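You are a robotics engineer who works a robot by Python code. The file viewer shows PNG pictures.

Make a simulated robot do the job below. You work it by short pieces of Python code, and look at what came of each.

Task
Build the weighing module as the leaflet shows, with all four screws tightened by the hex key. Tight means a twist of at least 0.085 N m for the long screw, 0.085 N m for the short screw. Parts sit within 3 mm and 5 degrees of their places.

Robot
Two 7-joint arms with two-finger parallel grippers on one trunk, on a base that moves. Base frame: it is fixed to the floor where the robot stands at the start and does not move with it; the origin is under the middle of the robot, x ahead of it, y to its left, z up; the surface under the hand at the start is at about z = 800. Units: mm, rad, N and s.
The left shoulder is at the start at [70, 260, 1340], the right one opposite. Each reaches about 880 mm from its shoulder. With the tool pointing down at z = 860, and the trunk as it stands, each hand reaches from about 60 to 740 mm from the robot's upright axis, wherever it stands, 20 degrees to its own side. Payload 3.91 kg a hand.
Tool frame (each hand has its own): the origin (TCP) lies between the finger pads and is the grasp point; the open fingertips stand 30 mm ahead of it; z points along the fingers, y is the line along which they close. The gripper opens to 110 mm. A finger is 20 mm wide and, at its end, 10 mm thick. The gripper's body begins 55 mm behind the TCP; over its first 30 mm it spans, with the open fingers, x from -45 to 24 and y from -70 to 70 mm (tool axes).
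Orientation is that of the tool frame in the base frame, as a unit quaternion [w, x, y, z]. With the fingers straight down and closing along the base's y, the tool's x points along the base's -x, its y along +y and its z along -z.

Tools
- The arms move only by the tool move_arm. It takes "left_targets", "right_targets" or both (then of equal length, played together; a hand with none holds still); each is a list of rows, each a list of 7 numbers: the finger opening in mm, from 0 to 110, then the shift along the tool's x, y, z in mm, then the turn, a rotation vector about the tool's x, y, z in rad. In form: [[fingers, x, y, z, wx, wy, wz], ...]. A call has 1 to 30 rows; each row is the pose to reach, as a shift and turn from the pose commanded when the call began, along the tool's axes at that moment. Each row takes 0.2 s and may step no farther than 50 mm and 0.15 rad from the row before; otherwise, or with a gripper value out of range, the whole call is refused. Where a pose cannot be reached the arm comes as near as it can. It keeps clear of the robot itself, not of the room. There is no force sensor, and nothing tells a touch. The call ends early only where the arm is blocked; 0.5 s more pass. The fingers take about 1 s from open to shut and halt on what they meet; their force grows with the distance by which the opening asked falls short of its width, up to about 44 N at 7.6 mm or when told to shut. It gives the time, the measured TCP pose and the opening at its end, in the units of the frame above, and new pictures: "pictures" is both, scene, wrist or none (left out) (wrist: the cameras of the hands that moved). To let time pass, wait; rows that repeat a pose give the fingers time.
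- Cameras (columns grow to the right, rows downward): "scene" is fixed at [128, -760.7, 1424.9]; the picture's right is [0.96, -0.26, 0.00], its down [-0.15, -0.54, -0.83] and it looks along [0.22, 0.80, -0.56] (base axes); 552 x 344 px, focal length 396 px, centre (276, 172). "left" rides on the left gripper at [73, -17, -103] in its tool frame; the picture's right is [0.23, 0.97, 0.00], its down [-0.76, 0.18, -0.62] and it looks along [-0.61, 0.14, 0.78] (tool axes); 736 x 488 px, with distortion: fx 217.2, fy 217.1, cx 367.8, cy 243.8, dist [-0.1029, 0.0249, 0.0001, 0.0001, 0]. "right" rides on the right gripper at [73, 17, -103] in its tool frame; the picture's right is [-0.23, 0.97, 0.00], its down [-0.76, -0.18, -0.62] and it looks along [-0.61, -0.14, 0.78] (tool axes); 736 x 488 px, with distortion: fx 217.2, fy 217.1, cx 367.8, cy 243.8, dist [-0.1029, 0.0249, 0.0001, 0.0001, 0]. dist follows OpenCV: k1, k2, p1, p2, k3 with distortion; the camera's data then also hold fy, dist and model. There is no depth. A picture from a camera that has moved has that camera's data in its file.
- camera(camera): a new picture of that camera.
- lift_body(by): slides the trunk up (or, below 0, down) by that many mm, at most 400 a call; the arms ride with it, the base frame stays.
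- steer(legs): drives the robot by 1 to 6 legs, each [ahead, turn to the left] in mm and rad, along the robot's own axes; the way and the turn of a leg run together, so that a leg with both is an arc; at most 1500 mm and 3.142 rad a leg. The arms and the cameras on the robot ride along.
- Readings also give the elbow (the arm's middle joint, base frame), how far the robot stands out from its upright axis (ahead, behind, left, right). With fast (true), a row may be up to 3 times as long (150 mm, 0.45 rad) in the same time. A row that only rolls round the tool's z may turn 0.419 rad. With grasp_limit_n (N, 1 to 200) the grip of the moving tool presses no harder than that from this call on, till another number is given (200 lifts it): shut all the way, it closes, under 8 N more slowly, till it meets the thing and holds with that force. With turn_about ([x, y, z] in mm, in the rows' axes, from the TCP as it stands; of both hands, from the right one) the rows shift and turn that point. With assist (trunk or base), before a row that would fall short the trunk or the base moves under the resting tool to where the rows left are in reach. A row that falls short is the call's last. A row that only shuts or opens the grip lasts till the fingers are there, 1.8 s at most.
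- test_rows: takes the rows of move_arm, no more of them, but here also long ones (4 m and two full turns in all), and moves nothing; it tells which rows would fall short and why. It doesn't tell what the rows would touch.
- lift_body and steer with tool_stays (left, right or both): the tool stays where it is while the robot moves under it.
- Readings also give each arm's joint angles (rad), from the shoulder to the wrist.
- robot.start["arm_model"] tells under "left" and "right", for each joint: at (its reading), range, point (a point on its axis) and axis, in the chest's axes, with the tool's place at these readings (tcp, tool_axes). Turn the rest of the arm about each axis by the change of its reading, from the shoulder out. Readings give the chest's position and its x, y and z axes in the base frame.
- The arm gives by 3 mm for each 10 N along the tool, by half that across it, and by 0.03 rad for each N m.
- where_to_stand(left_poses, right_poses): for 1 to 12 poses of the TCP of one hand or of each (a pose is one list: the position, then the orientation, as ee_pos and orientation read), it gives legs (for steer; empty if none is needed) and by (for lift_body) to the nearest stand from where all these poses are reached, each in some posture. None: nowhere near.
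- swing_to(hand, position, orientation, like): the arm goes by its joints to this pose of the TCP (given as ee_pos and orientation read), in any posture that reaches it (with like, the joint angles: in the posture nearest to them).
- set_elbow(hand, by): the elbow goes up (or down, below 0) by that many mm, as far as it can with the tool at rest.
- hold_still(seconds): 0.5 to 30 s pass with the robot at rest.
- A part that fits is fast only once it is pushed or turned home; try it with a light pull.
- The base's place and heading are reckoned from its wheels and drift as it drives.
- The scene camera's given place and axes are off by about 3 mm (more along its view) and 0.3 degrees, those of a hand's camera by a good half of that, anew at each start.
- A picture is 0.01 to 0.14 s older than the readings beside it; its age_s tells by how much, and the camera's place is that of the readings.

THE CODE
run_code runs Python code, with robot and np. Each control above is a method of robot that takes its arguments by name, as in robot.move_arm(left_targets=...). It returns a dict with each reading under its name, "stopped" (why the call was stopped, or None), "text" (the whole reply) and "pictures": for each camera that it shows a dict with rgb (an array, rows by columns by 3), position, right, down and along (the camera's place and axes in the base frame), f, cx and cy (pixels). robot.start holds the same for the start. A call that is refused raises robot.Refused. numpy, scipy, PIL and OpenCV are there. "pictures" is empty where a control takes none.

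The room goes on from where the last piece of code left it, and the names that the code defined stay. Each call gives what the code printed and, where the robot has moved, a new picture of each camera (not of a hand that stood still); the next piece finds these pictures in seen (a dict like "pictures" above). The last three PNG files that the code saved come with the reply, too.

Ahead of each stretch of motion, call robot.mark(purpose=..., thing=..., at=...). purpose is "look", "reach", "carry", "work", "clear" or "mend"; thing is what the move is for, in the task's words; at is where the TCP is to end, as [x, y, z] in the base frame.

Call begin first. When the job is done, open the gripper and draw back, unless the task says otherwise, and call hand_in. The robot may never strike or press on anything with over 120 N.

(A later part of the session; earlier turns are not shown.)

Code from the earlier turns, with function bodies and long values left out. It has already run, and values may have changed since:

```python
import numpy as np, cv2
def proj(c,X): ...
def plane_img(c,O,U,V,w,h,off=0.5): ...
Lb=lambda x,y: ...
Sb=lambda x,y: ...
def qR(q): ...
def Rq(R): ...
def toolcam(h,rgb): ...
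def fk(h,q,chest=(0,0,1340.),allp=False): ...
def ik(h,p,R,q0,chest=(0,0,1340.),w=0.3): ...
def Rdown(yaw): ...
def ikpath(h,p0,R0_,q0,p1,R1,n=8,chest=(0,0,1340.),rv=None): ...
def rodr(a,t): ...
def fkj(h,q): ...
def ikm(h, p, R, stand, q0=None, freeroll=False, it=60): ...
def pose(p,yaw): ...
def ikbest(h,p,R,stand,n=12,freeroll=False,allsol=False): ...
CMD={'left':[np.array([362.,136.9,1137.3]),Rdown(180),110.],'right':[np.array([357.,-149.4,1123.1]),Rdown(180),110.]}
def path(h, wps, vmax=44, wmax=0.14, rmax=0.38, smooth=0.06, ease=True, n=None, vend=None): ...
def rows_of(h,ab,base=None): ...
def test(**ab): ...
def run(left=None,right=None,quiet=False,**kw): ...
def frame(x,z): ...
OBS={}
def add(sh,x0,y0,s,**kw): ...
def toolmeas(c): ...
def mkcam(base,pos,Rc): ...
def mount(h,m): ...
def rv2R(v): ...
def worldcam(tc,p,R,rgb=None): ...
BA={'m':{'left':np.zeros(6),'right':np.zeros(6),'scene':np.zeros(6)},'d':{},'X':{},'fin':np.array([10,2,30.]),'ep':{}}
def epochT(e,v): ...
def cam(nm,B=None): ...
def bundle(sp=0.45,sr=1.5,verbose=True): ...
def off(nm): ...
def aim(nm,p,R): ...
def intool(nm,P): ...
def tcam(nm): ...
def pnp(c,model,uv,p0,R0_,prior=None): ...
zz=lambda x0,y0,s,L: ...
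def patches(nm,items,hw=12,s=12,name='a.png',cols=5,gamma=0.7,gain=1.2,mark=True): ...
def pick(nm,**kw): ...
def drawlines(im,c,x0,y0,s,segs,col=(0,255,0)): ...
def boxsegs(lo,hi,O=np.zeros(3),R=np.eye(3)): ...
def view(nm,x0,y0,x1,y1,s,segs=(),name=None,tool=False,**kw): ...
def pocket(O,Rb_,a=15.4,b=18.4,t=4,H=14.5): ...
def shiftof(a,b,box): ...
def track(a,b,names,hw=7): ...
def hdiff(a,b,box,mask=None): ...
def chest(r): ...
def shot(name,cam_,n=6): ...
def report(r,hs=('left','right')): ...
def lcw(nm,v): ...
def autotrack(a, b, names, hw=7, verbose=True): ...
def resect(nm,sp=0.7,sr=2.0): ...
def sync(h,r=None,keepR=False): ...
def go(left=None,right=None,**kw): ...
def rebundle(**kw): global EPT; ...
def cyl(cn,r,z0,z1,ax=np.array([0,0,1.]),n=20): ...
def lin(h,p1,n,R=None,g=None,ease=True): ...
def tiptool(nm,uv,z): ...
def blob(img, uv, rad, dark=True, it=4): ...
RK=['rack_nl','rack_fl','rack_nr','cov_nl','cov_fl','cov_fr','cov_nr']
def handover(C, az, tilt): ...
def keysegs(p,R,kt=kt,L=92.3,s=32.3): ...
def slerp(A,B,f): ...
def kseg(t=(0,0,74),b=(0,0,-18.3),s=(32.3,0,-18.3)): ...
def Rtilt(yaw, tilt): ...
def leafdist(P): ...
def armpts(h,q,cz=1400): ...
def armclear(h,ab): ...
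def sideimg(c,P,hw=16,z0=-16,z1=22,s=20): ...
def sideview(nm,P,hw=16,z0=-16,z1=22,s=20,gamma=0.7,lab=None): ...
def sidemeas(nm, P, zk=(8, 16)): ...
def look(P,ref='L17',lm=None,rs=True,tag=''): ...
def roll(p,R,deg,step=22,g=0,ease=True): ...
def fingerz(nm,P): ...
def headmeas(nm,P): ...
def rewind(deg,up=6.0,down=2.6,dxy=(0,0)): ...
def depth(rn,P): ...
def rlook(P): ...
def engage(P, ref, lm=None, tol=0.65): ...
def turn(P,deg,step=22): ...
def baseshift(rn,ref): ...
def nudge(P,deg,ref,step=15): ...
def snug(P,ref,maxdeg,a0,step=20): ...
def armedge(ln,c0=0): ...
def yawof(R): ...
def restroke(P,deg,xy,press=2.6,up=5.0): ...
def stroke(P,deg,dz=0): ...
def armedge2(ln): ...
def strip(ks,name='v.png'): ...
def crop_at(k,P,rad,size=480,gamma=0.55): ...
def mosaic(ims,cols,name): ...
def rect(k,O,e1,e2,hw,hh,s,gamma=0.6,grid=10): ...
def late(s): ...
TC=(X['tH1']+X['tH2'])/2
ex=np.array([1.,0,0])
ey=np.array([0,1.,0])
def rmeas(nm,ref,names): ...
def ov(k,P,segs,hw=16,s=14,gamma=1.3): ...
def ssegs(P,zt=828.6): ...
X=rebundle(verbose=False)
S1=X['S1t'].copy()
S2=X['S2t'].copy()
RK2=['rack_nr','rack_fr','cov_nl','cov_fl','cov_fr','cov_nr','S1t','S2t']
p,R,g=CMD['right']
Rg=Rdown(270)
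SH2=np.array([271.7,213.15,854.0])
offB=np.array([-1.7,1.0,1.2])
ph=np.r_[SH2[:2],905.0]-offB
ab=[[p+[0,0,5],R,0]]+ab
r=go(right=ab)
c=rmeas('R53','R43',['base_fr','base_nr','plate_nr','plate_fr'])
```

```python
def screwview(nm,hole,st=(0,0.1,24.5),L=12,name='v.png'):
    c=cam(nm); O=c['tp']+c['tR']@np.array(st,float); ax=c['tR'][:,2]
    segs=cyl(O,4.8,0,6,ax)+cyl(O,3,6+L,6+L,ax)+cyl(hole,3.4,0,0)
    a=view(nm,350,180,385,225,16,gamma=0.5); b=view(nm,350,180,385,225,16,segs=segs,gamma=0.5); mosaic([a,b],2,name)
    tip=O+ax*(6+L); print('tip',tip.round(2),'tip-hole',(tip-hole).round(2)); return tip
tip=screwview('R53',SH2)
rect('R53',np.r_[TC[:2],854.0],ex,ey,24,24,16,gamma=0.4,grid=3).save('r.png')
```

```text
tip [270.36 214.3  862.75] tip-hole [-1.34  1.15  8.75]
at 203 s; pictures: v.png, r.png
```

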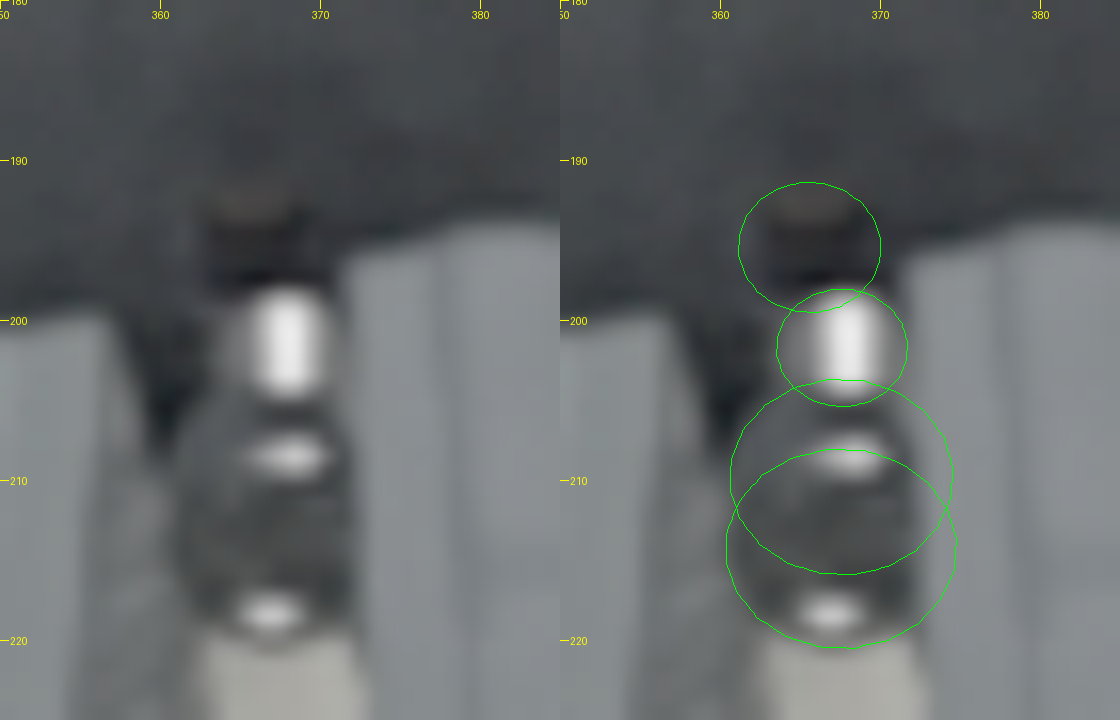

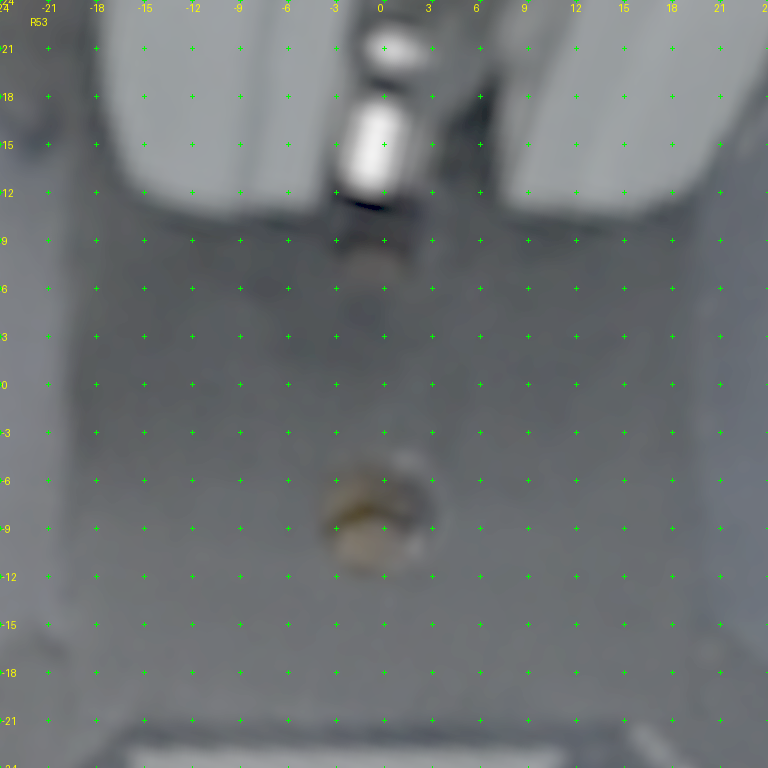

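```python
SH2=np.array([271.55,213.2,854.0]); SH1=np.array([271.45,195.2,854.0])
p,R,g=CMD['right']; e=SH2-tip; d=np.array([e[0],e[1],e[2]+2.0])
r=go(right=[[p+d*[0.8,0.8,0.55],R,0],[p+d,R,0]],quiet=True)
BM=['base_fr','base_nr','plate_nr','plate_fr']
c=rmeas('R54','R43',BM); tip=screwview('R54',SH2)
```

```text
R54 n 4 rms 0.16 d [ 0.25  0.16  1.24 -0.39 -1.42 -0.52] off [-1.76  2.32 -0.33] [-3.6 -1.  -3.1]
tip [272.77 213.22 854.22] tip-hole [1.22 0.02 0.22]
at 203 s; pictures: scene, right, v.png
```

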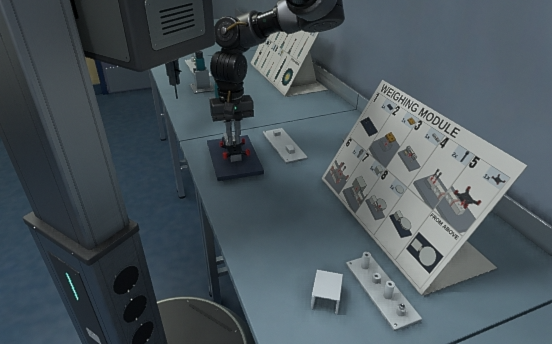

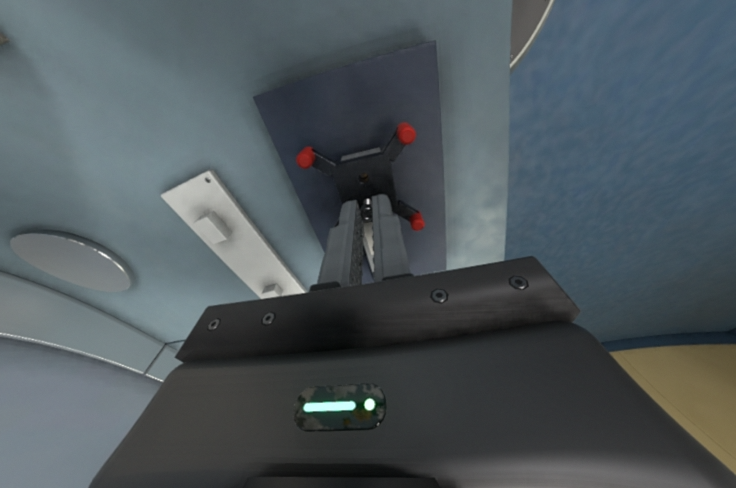

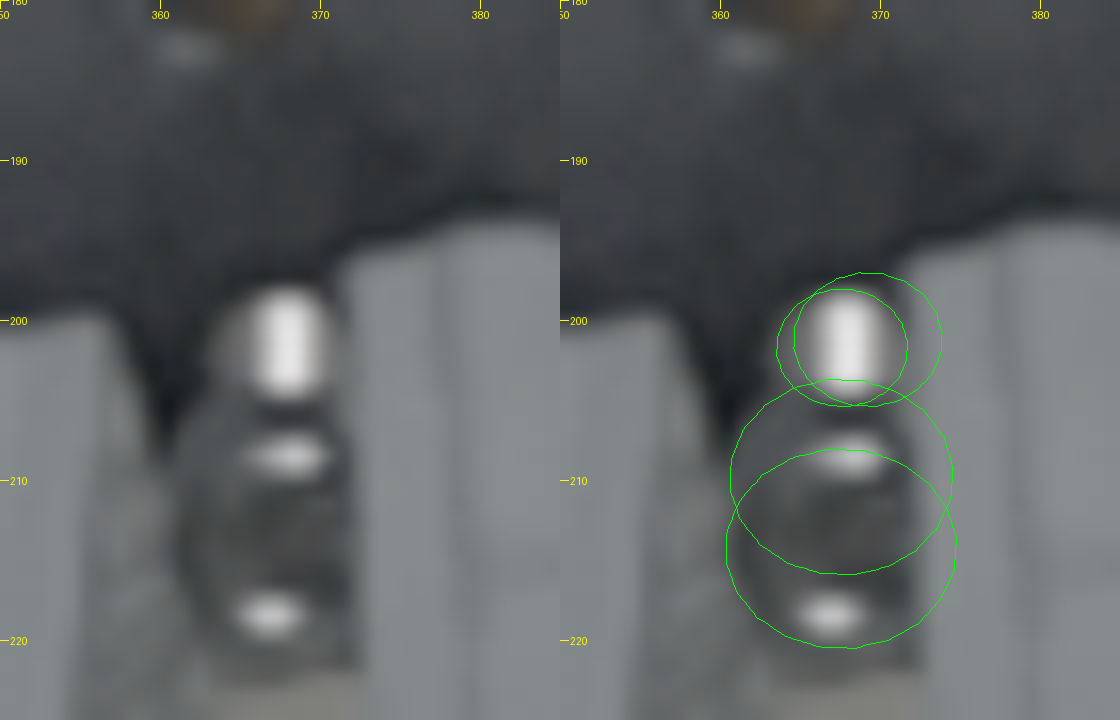

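```python
p,R,g=CMD['right']
r=go(right=[[p+[-1.0,0,0],R,0],[p+[-1.0,0,-2.0],R,0]],quiet=True)
c=rmeas('R55','R43',BM); tip=screwview('R55',SH2); print(shiftof('R54','R55',(360,196,374,222)))
```

```text
R55 n 4 rms 0.15 d [ 0.79  0.48  0.05  0.19 -0.13 -0.58] off [-2.64  2.08 -0.3 ] [-1.7 -2.1 -2.3]
tip [270.94 213.06 852.24] tip-hole [-0.61 -0.14 -1.76]
(array([-0.02,  0.01], dtype=float32), 0.9966108470994008)
at 204 s; pictures: scene, v.png
```

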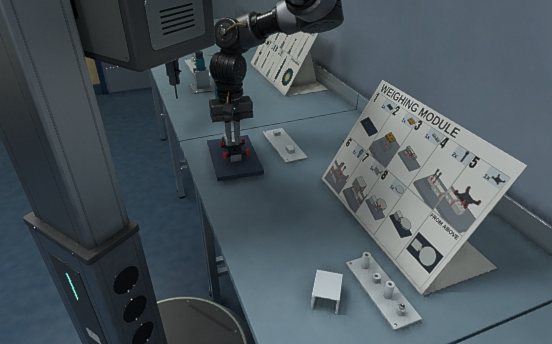

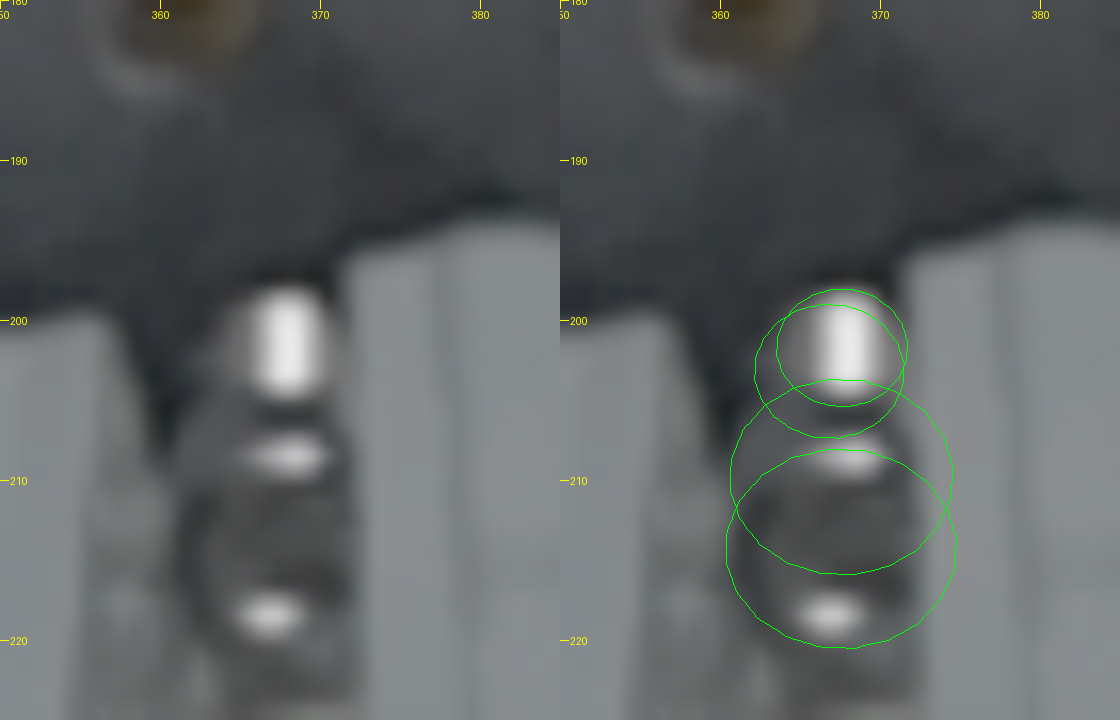

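```python
p,R,g=CMD['right']; d=np.array([0.5,-0.35,-7.0])
r=go(right=[[p+d*f,R,0] for f in (0.4,0.75,1.0)])
c=rmeas('R56','R43',BM); tip=screwview('R56',SH2); print(shiftof('R54','R56',(360,200,374,222)), tip-X['tH2'])
rect('R56',np.r_[TC[:2],854.0],ex,ey,36,36,12,gamma=0.4,grid=3).save('r.png')
```

```text
right t=205.0 pos [271.45 212.38 888.3 ] dev [-2.63  1.68  0.25] rot(mrad) [-2.8  0.  -1.5] grip 9.0 q [ 1.17 -0.01 -2.    1.68 -1.19 -0.45  2.41] chest z 1399.4
R56 n 4 rms 0.16 d [ 0.2   0.02  0.38  0.13 -1.04  0.74] off [-2.29  1.83  0.65] [-2.1 -1.  -2.1]
tip [271.74 212.45 846.19] tip-hole [ 0.19 -0.75 -7.81]
(array([-0.08,  0.62], dtype=float32), 0.5891984614925811) [ 0.07 -0.3   0.25]
at 205 s; pictures: scene, right, v.png, r.png
```

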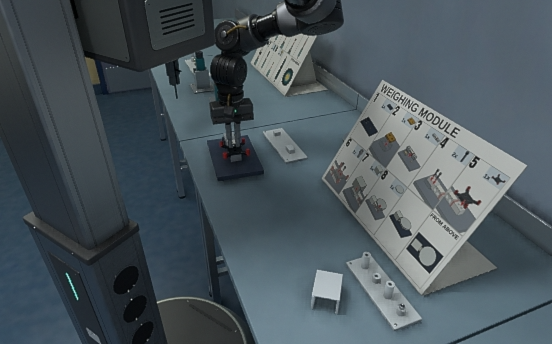

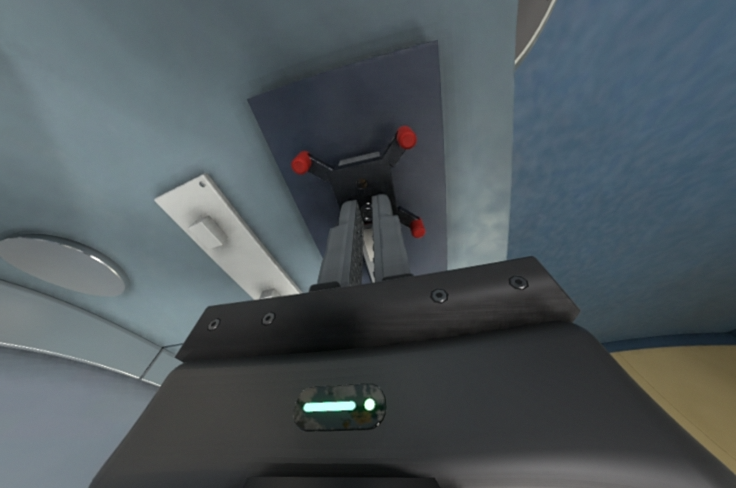

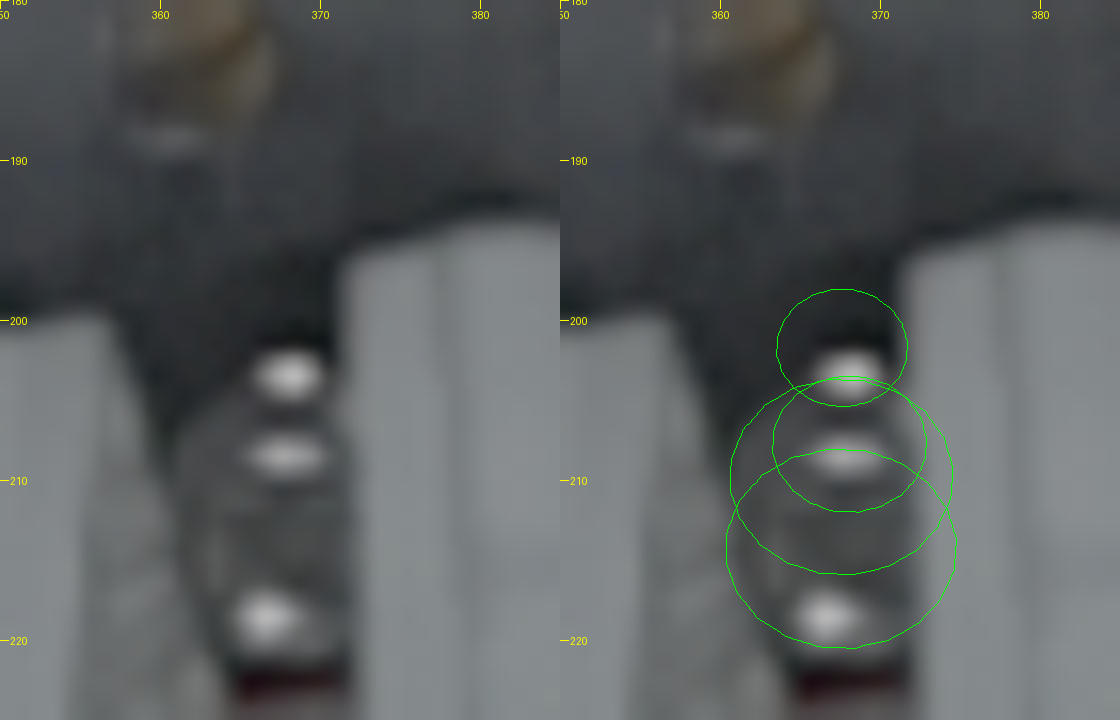

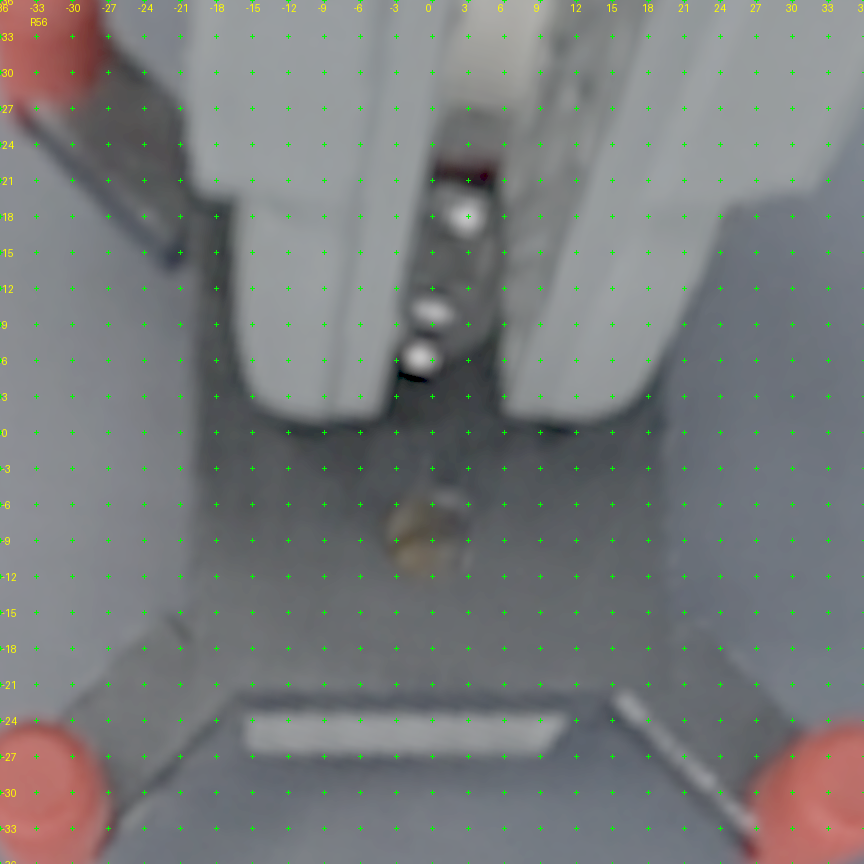

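```python
p,R,g=CMD['right']
robot.mark(purpose="clear",thing="first short screw",at=(p+[0,0,24]).round(1).tolist())
r=go(right=[[p+[0,0,-0.6],R,0],[p+[0,0,-0.6],R,22],[p+[0,0,9],R,22],[p+[0,0,24],R,22]],quiet=True)
c=rmeas('R57','R43',BM)
rect('R57',np.r_[TC[:2],864.0],ex,ey,24,24,16,gamma=0.5,grid=3).save('r.png')
HS2=np.array([271.7,212.6,864.1])
view('R57',345,165,390,215,16,segs=cyl(HS2,4.8,-6,0),gamma=0.5,name='v.png')
```

```text
R57 n 4 rms 0.17 d [ 0.38  0.75  0.4   0.45 -0.61  0.43] off [-3.36  1.96 -0.18] [-3.2 -0.9 -1.9]
at 207 s; pictures: scene, right, r.png, v.png
```

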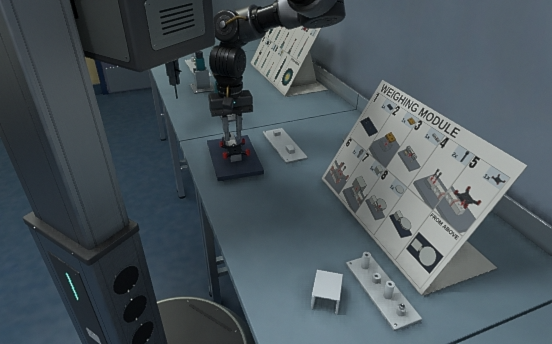

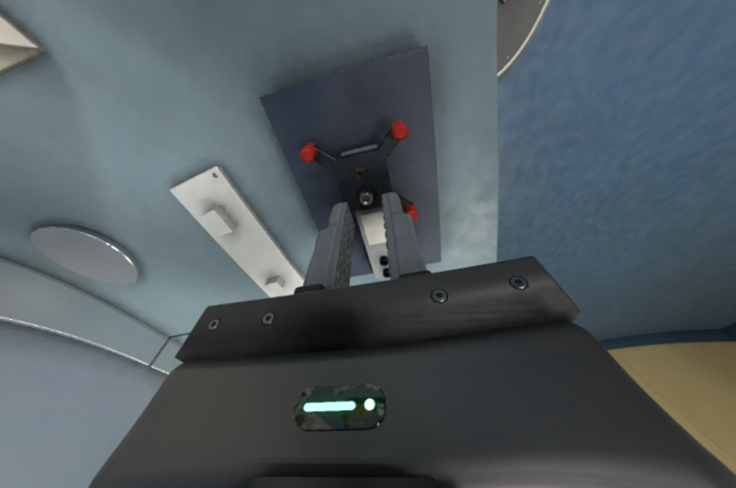

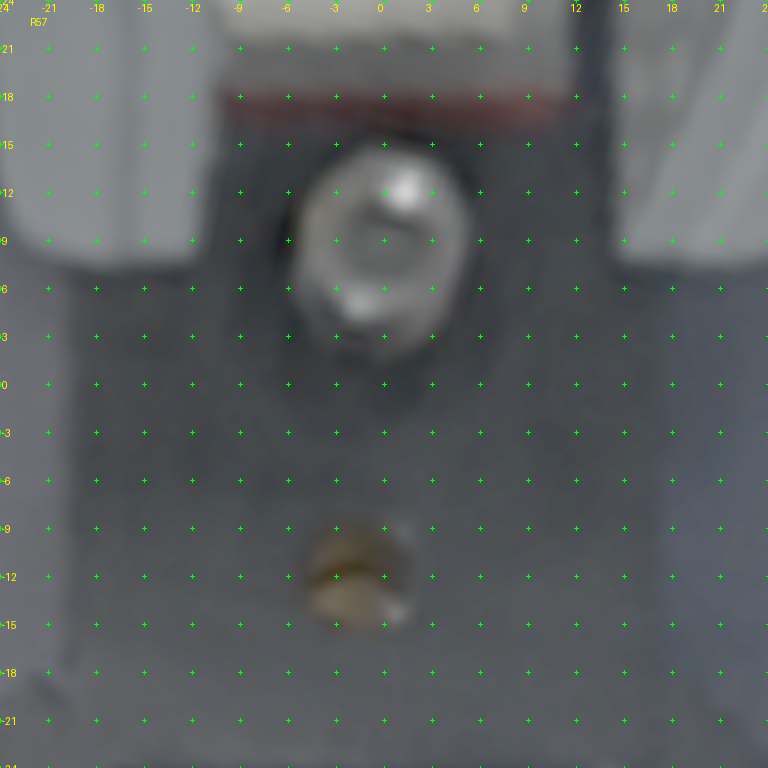

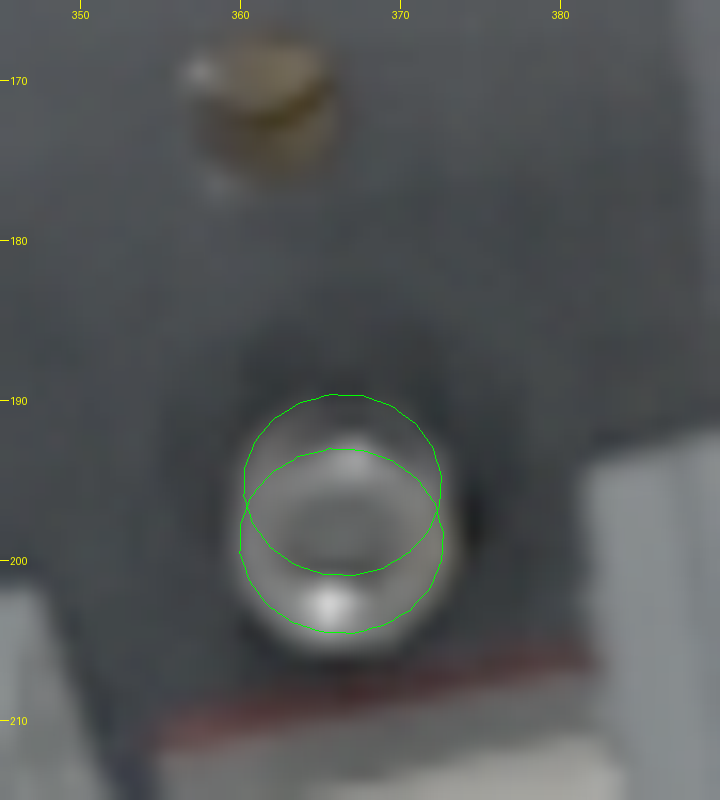

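```python
def hexphase(k,P,r0=2.4,r1=3.2,show=None):
    c=cam(k); s=20; hw=6
    im=plane_img(c,np.array(P)-ex*hw+ey*hw,ex/s,-ey/s,2*hw*s,2*hw*s).astype(np.float32).mean(2)
    th=np.radians(np.arange(0,360,3)); best=[]
    # centre on the dark socket
    def ring(cx,cy,r): return cv2.remap(im,np.float32([(hw+cx+r*np.cos(th))*s]),np.float32([(hw-cy-r*np.sin(th))*s]),cv2.INTER_LINEAR)[0]
    sc=max(((np.mean([ring(cx,cy,r) for r in (3.3,3.6)])-np.mean([ring(cx,cy,r) for r in (2.0,2.3)]),cx,cy) for cx in np.arange(-1.5,1.51,0.1) for cy in np.arange(-1.5,1.51,0.1)))
    _,cx,cy=sc; v=np.mean([ring(cx,cy,r) for r in np.linspace(r0,r1,5)],0); h=-(v*np.exp(6j*th)).mean()
    return round(np.degrees(np.angle(h))/6%60,1),round(abs(h),2),(round(cx,1),round(cy,1))
for k in ['R20','R21','R22','R10','R50']: print('S1',k,hexphase(k,S1-[0,0,0.4]))
for k in ['R50','R51','R52']: print('S2',k,hexphase(k,S2-[0,0,0.4]))
ims=[rect(k,S1,ex,ey,6,6,34,gamma=1.3,grid=6) for k in ['R20','R21','R22']]+[rect(k,S2,ex,ey,6,6,34,gamma=1.3,grid=6) for k in ['R50','R51','R52']]
mosaic(ims,3,'r.png')
```

```text
S1 R20 (np.float64(8.9), np.float64(0.61), (np.float64(-0.5), np.float64(-0.1)))
S1 R21 (np.float64(16.0), np.float64(1.28), (np.float64(-1.3), np.float64(0.1)))
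S1 R22 (np.float64(22.5), np.float64(1.24), (np.float64(-0.7), np.float64(-1.2)))
S1 R10 (np.float64(26.0), np.float64(1.99), (np.float64(-0.8), np.float64(-0.6)))
S1 R50 (np.float64(33.1), np.float64(1.96), (np.float64(-0.5), np.float64(-0.6)))
S2 R50 (np.float64(35.8), np.float64(1.31), (np.float64(-0.4), np.float64(0.2)))
S2 R51 (np.float64(34.5), np.float64(0.39), (np.float64(-0.5), np.float64(0.3)))
S2 R52 (np.float64(7.6), np.float64(0.84), (np.float64(-1.3), np.float64(0.0)))
at 207 s; pictures: r.png
```

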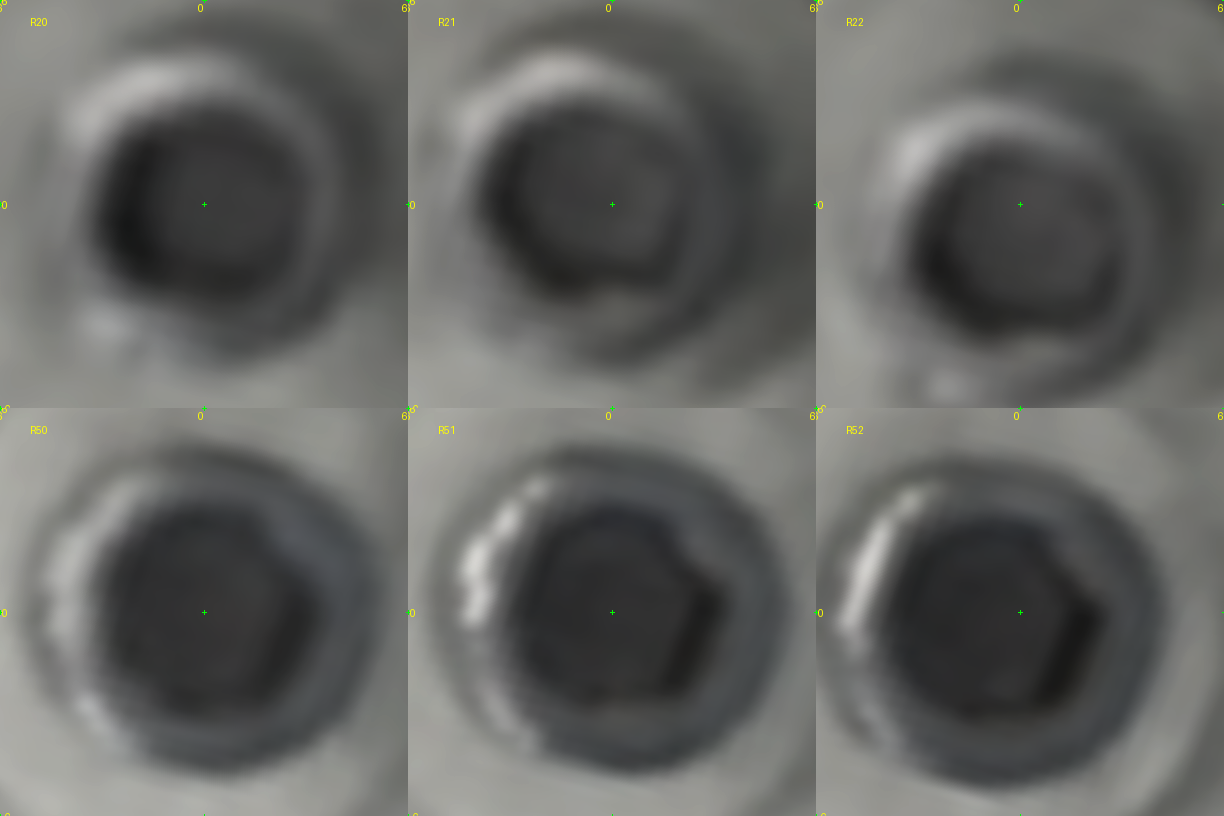

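```python
Rg=Rdown(270); PS=np.r_[S2[:2],852.9]; offR=np.array([-2.0,-0.4,-0.5])
robot.mark(purpose="reach",thing="second short screw",at=PS.round(1).tolist())
ab=path('right',[((330,180,922),Rg,22),((400,110,922),Rg,22),((445,-60,922),Rg,22),((458,-270,920),Rg,22),(PS+[-1,25,62]-offR,Rg,22),(PS+[0,0,40]-offR,Rg,22),(PS+[0,0,17]-offR,Rg,22)],vmax=44,rmax=0.14,smooth=0.04)
print(len(ab),armclear('right',ab)); print(np.round([a[0] for a in ab],0)[-5:])
r=go(right=ab)
c=rmeas('R58','R50',['rack_nr','rack_fr','cov_nl','cov_fl','cov_fr','cov_nr']); print(intool('R58',S2))
rect('R58',S2,ex,ey,12,12,26,gamma=1.2,grid=3).save('r.png')
```

```text
18 (94, array([ 0.55,  1.56, -2.  ,  1.81, -0.13, -0.24,  0.76]), array([ 478., -430., 1367.]), array([ 483., -391., 1136.]))
[[ 461. -286.  919.]
 [ 466. -327.  915.]
 [ 469. -360.  900.]
 [ 470. -373.  881.]
 [ 470. -377.  870.]]
right t=210.6 pos [ 466.14 -375.18  867.8 ] dev [-4.31  2.31 -2.6 ] rot(mrad) [-1.4 -1.4 -0.1] grip 22.2 q [ 0.85  1.56 -2.3   1.82 -0.12 -0.26  0.76] chest z 1398.8
R58 n 2 rms 0.08 d [ 0.42  0.64 -0.1   0.13 -0.77  0.47] off [-4.17  3.16 -1.88] [-0.8 -1.1 -1.1]
[ 3.53 -2.13 40.58]
at 211 s; pictures: scene, right, r.png
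```

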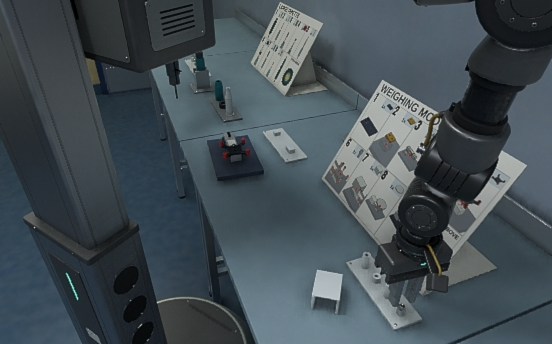

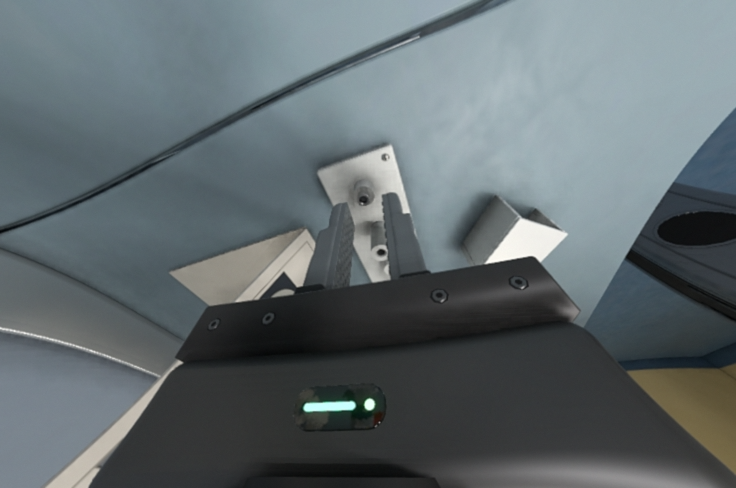

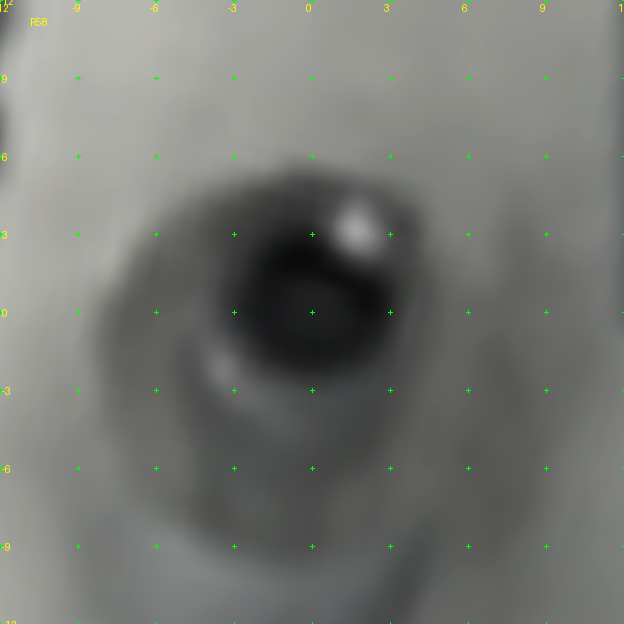

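```python
S2=S2+[0,0.35,0]
p,R=aim('R58',np.r_[S2[:2],853.0],Rdown(270))
p0=CMD['right'][0]
r=go(right=[[p0+(p-p0)*[0.7,0.7,0.35],R,21],[p0+(p-p0)*[1,1,0.75],R,20],[p,R,19]])
autotrack('R50','R58',['rack_nr','rack_fr','cov_fr','cov_nr'])
c=rmeas('R59','R58',['rack_nr','rack_fr','cov_fr','cov_nr']); print(intool('R59',S2),c['tp'])
rect('R59',S2,ex,ey,12,12,26,gamma=1.2,grid=3).save('r.png')
```

```text
right t=211.9 pos [ 469.13 -379.49  854.6 ] dev [-3.49  1.21 -0.28] rot(mrad) [-2.2 -2.5 -1.1] grip 19.0 q [ 0.81  1.51 -2.32  1.76 -0.07 -0.23  0.78] chest z 1398.8
rack_nr [0.4 1.4] 0.642; rack_fr [ 0.  -0.2] 0.953; cov_fr [-0.6  0.1] 0.792; cov_nr [0.  0.1] 0.98; 
R59 n 2 rms 0.07 d [ 0.47  0.91  0.09  0.15 -0.58  0.14] off [-3.37  2.25 -0.06] [-1.3 -2.6 -2.3]
[-0.92  0.84 26.88] [ 469.25 -378.45  854.82]
at 212 s; pictures: scene, right, r.png
```

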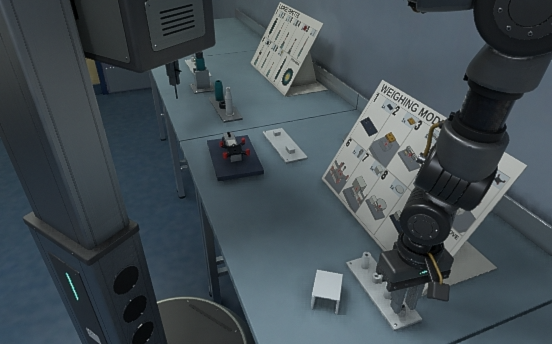

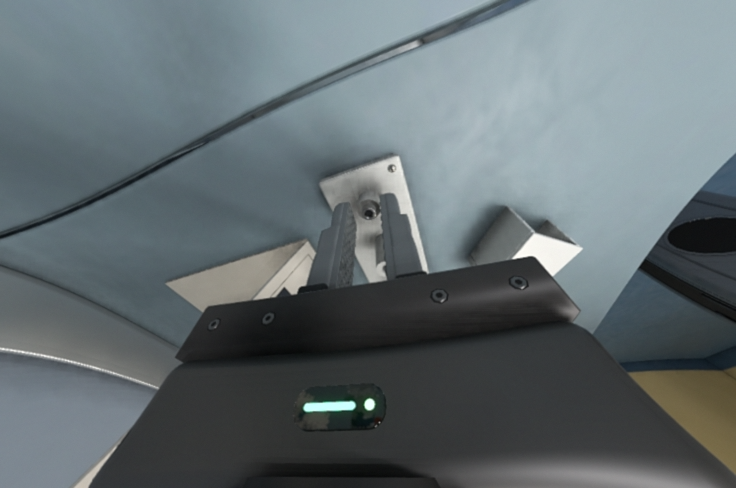

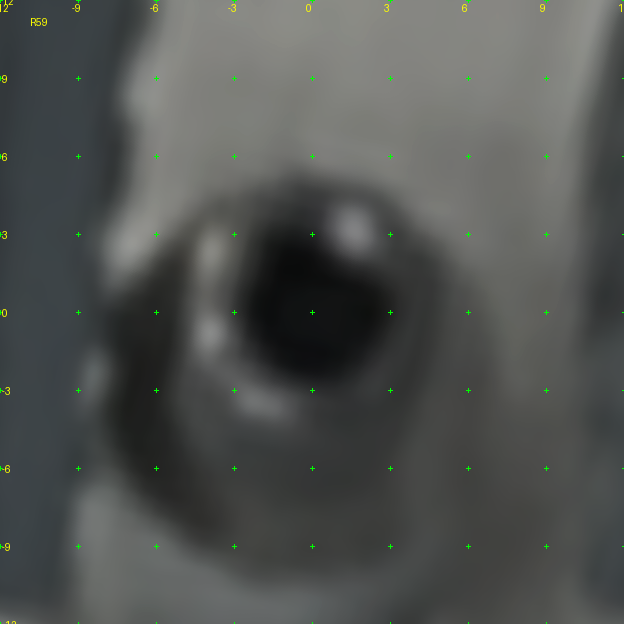

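```python
p,R,g=CMD['right']; p1=p+[-0.6,0.5,-1.8]
r=go(right=[[p1,R,19],[p1,R,0]],grasp_limit_n=25)
c=rmeas('R60','R59',['rack_nr','rack_fr','cov_fr','cov_nr']); print(intool('R60',S2),c['tp'])
st2=intool('R60',S2); st2[1]=0.1
O2=c['tp']+c['tR']@st2
mosaic([view('R52',350,190,385,235,14,gamma=0.7),view('R60',350,190,385,235,14,gamma=0.7),view('R60',350,190,385,235,14,gamma=0.7,segs=cyl(O2,4.8,0,6,c['tR'][:,2]))],3,'v.png')
```

```text
right t=213.0 pos [ 467.93 -377.79  852.1 ] dev [-4.08  2.42 -0.98] rot(mrad) [-3.6 -1.1 -1.1] grip 8.8 q [ 0.81  1.5  -2.32  1.76 -0.07 -0.23  0.78] chest z 1398.8
R60 n 2 rms 0.04 d [ 0.21  0.63  0.02  0.1  -0.3  -0.01] off [-3.47  1.95 -0.58] [-3.6 -0.3 -2.8]
[-0.78  0.08 24.57] [ 468.55 -378.25  852.51]
at 213 s; pictures: scene, right, v.png
```

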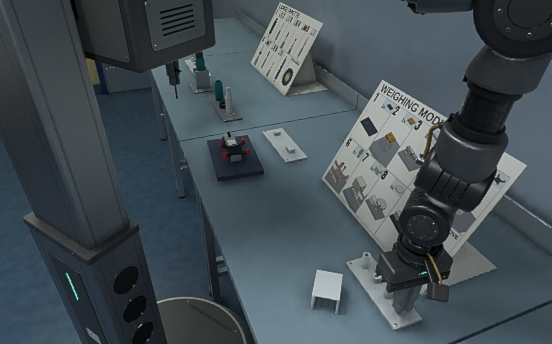

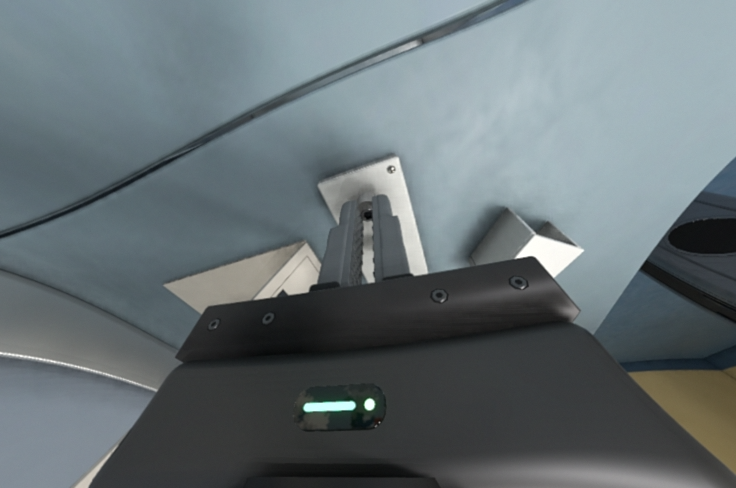

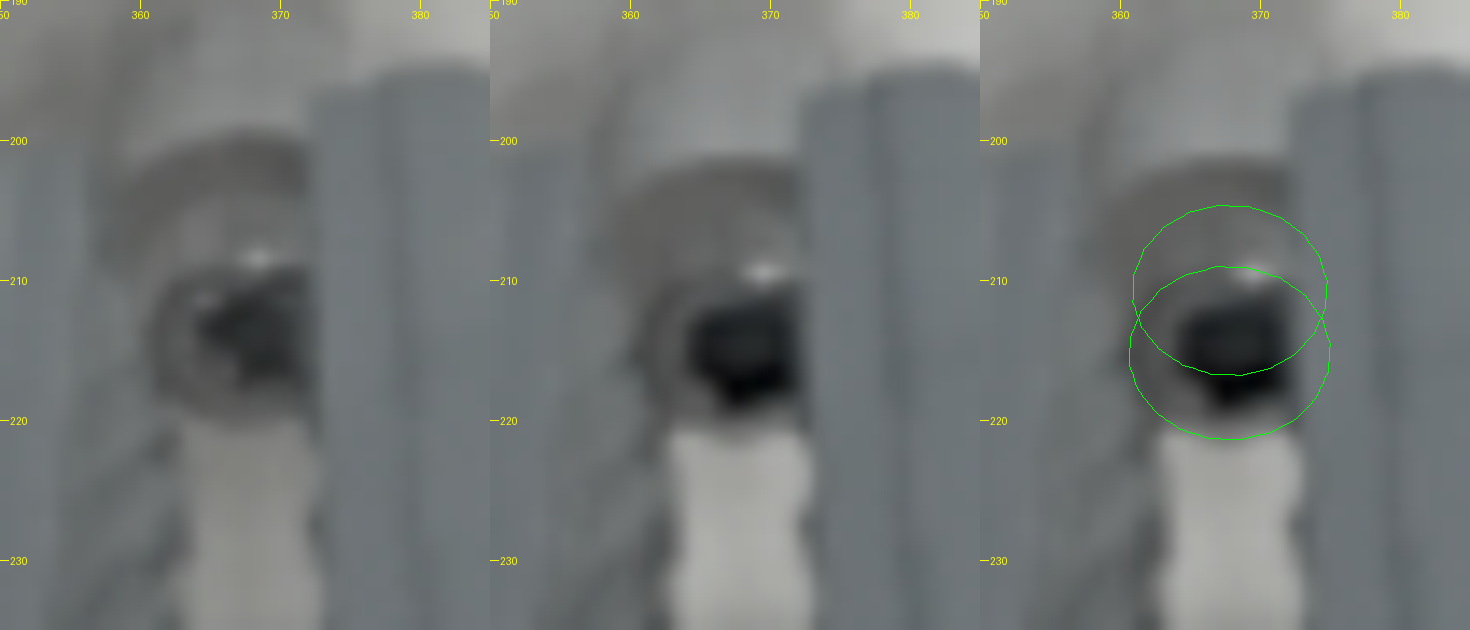

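```python
p,R,g=CMD['right']
SH1=np.array([271.5,194.75,854.0]); offB=np.array([-2.4,2.1,0.6])
robot.mark(purpose="carry",thing="second short screw",at=[271.5,194.0,888.5])
ph=np.r_[SH1[:2]-[0,0.78],902.5]-offB
ab=path('right',[(p+[0,0,30],R,0),(p+[0,8,62],Rg,0),((456,-240,926),Rg,0),((445,-60,926),Rg,0),((400,100,926),Rg,0),(ph+[25,-12,23],Rg,0),(ph+[0,0,14],Rg,0),(ph,Rg,0)],vmax=44,rmax=0.14,smooth=0.03)
ab=[[p+[0,0,5],R,0]]+ab
print(len(ab),armclear('right',ab)); print(np.round([a[0] for a in ab],0)[[0,1,2,3,4,-4,-3,-2,-1]])
r=go(right=ab)
c=rmeas('R61','R43',BM); tip=screwview('R61',SH1,st=st2)
rect('R61',np.r_[TC[:2],854.0],ex,ey,36,36,12,gamma=0.4,grid=3).save('r.png')
```

```text
19 (87, array([ 1.25, -0.01, -2.1 ,  1.8 , -1.13, -0.43,  2.52]), array([ 471.,  107., 1266.]), array([ 293.,  218., 1162.]))
[[ 472. -380.  858.]
 [ 472. -379.  874.]
 [ 471. -364.  909.]
 [ 467. -327.  919.]
 [ 461. -284.  922.]
 [ 332.  154.  925.]
 [ 298.  179.  921.]
 [ 280.  189.  910.]
 [ 274.  192.  902.]]
right t=217.3 pos [272.2  192.48 901.7 ] dev [-1.7   0.61 -0.2 ] rot(mrad) [-2.8  0.  -0.1] grip 8.8 q [ 1.19  0.03 -1.99  1.8  -1.24 -0.47  2.49] chest z 1396.8
R61 n 4 rms 0.11 d [-0.07 -0.08  0.3  -0.22  0.14 -2.01] off [-1.09  0.75 -0.11] [-3.1  0.9 -2.8]
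tip [272.67 193.27 859.22] tip-hole [ 1.17 -1.48  5.22]
at 217 s; pictures: scene, right, v.png, r.png
```

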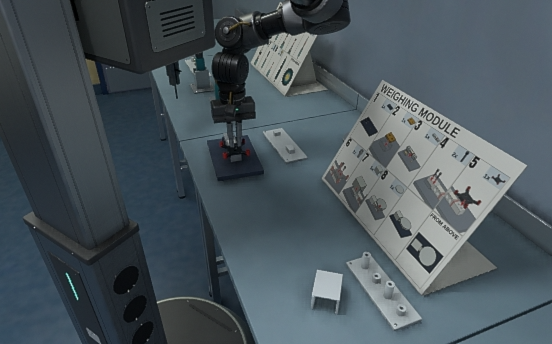

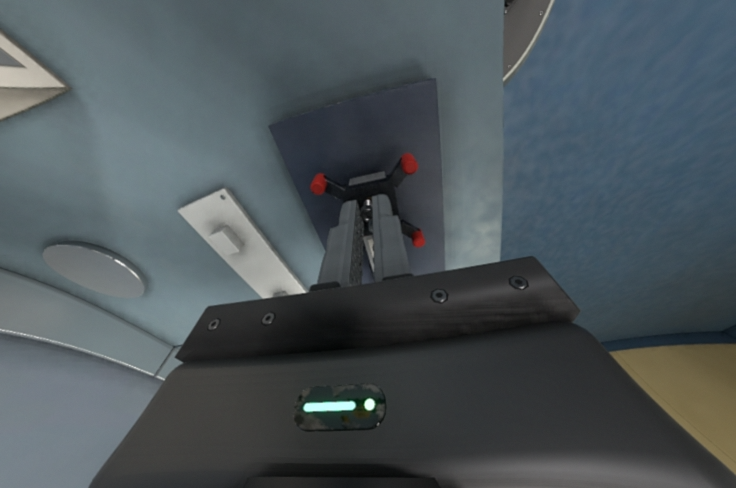

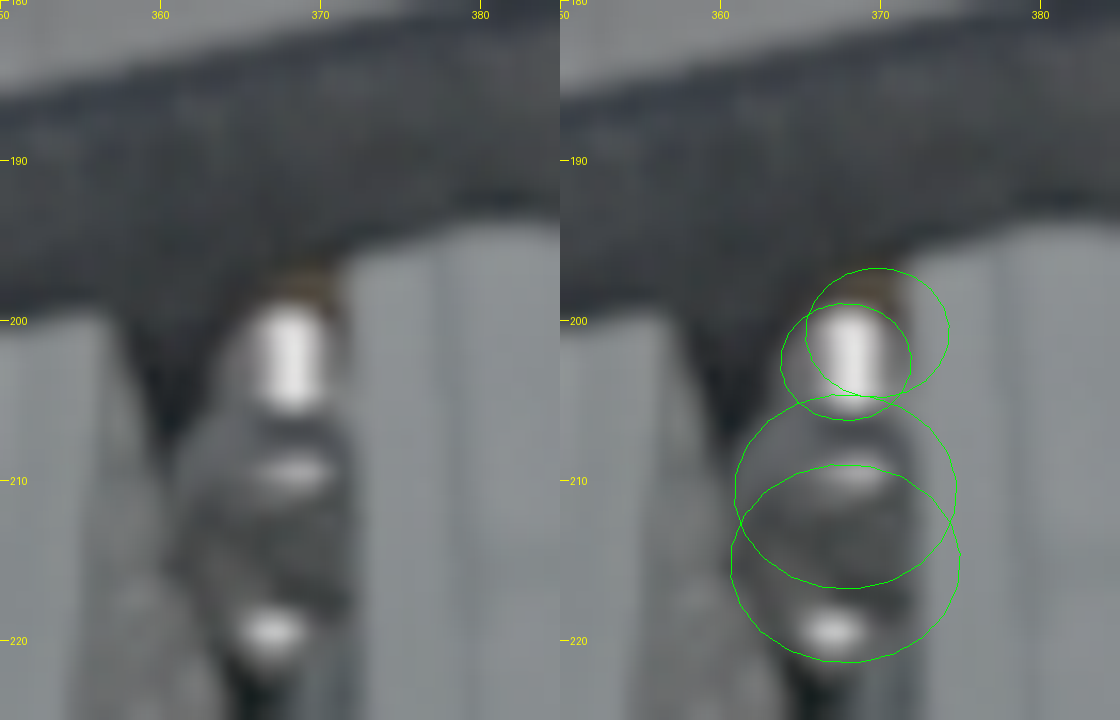

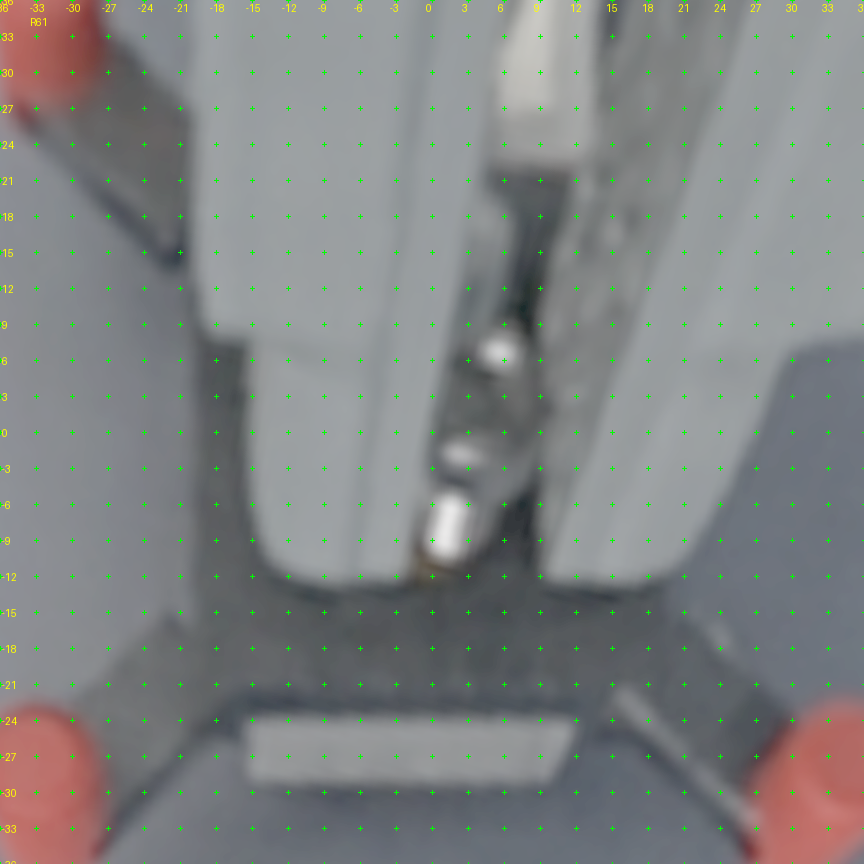

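```python
p,R,g=CMD['right']; e=SH1-tip; d=np.array([e[0]*0.65,e[1]*0.65,e[2]+1.3])
r=go(right=[[p+d*[0.9,0.9,0.5],R,0],[p+d,R,0]],quiet=True)
c=rmeas('R62','R43',BM); tip=screwview('R62',SH1,st=st2)
```

```text
R62 n 4 rms 0.14 d [-0.42 -0.29  0.13 -0.24  0.28 -1.34] off [-1.88  1.96  0.14] [-2.6  2.1 -2.1]
tip [271.07 195.46 855.56] tip-hole [-0.43  0.71  1.56]
at 218 s; pictures: scene, right, v.png
```

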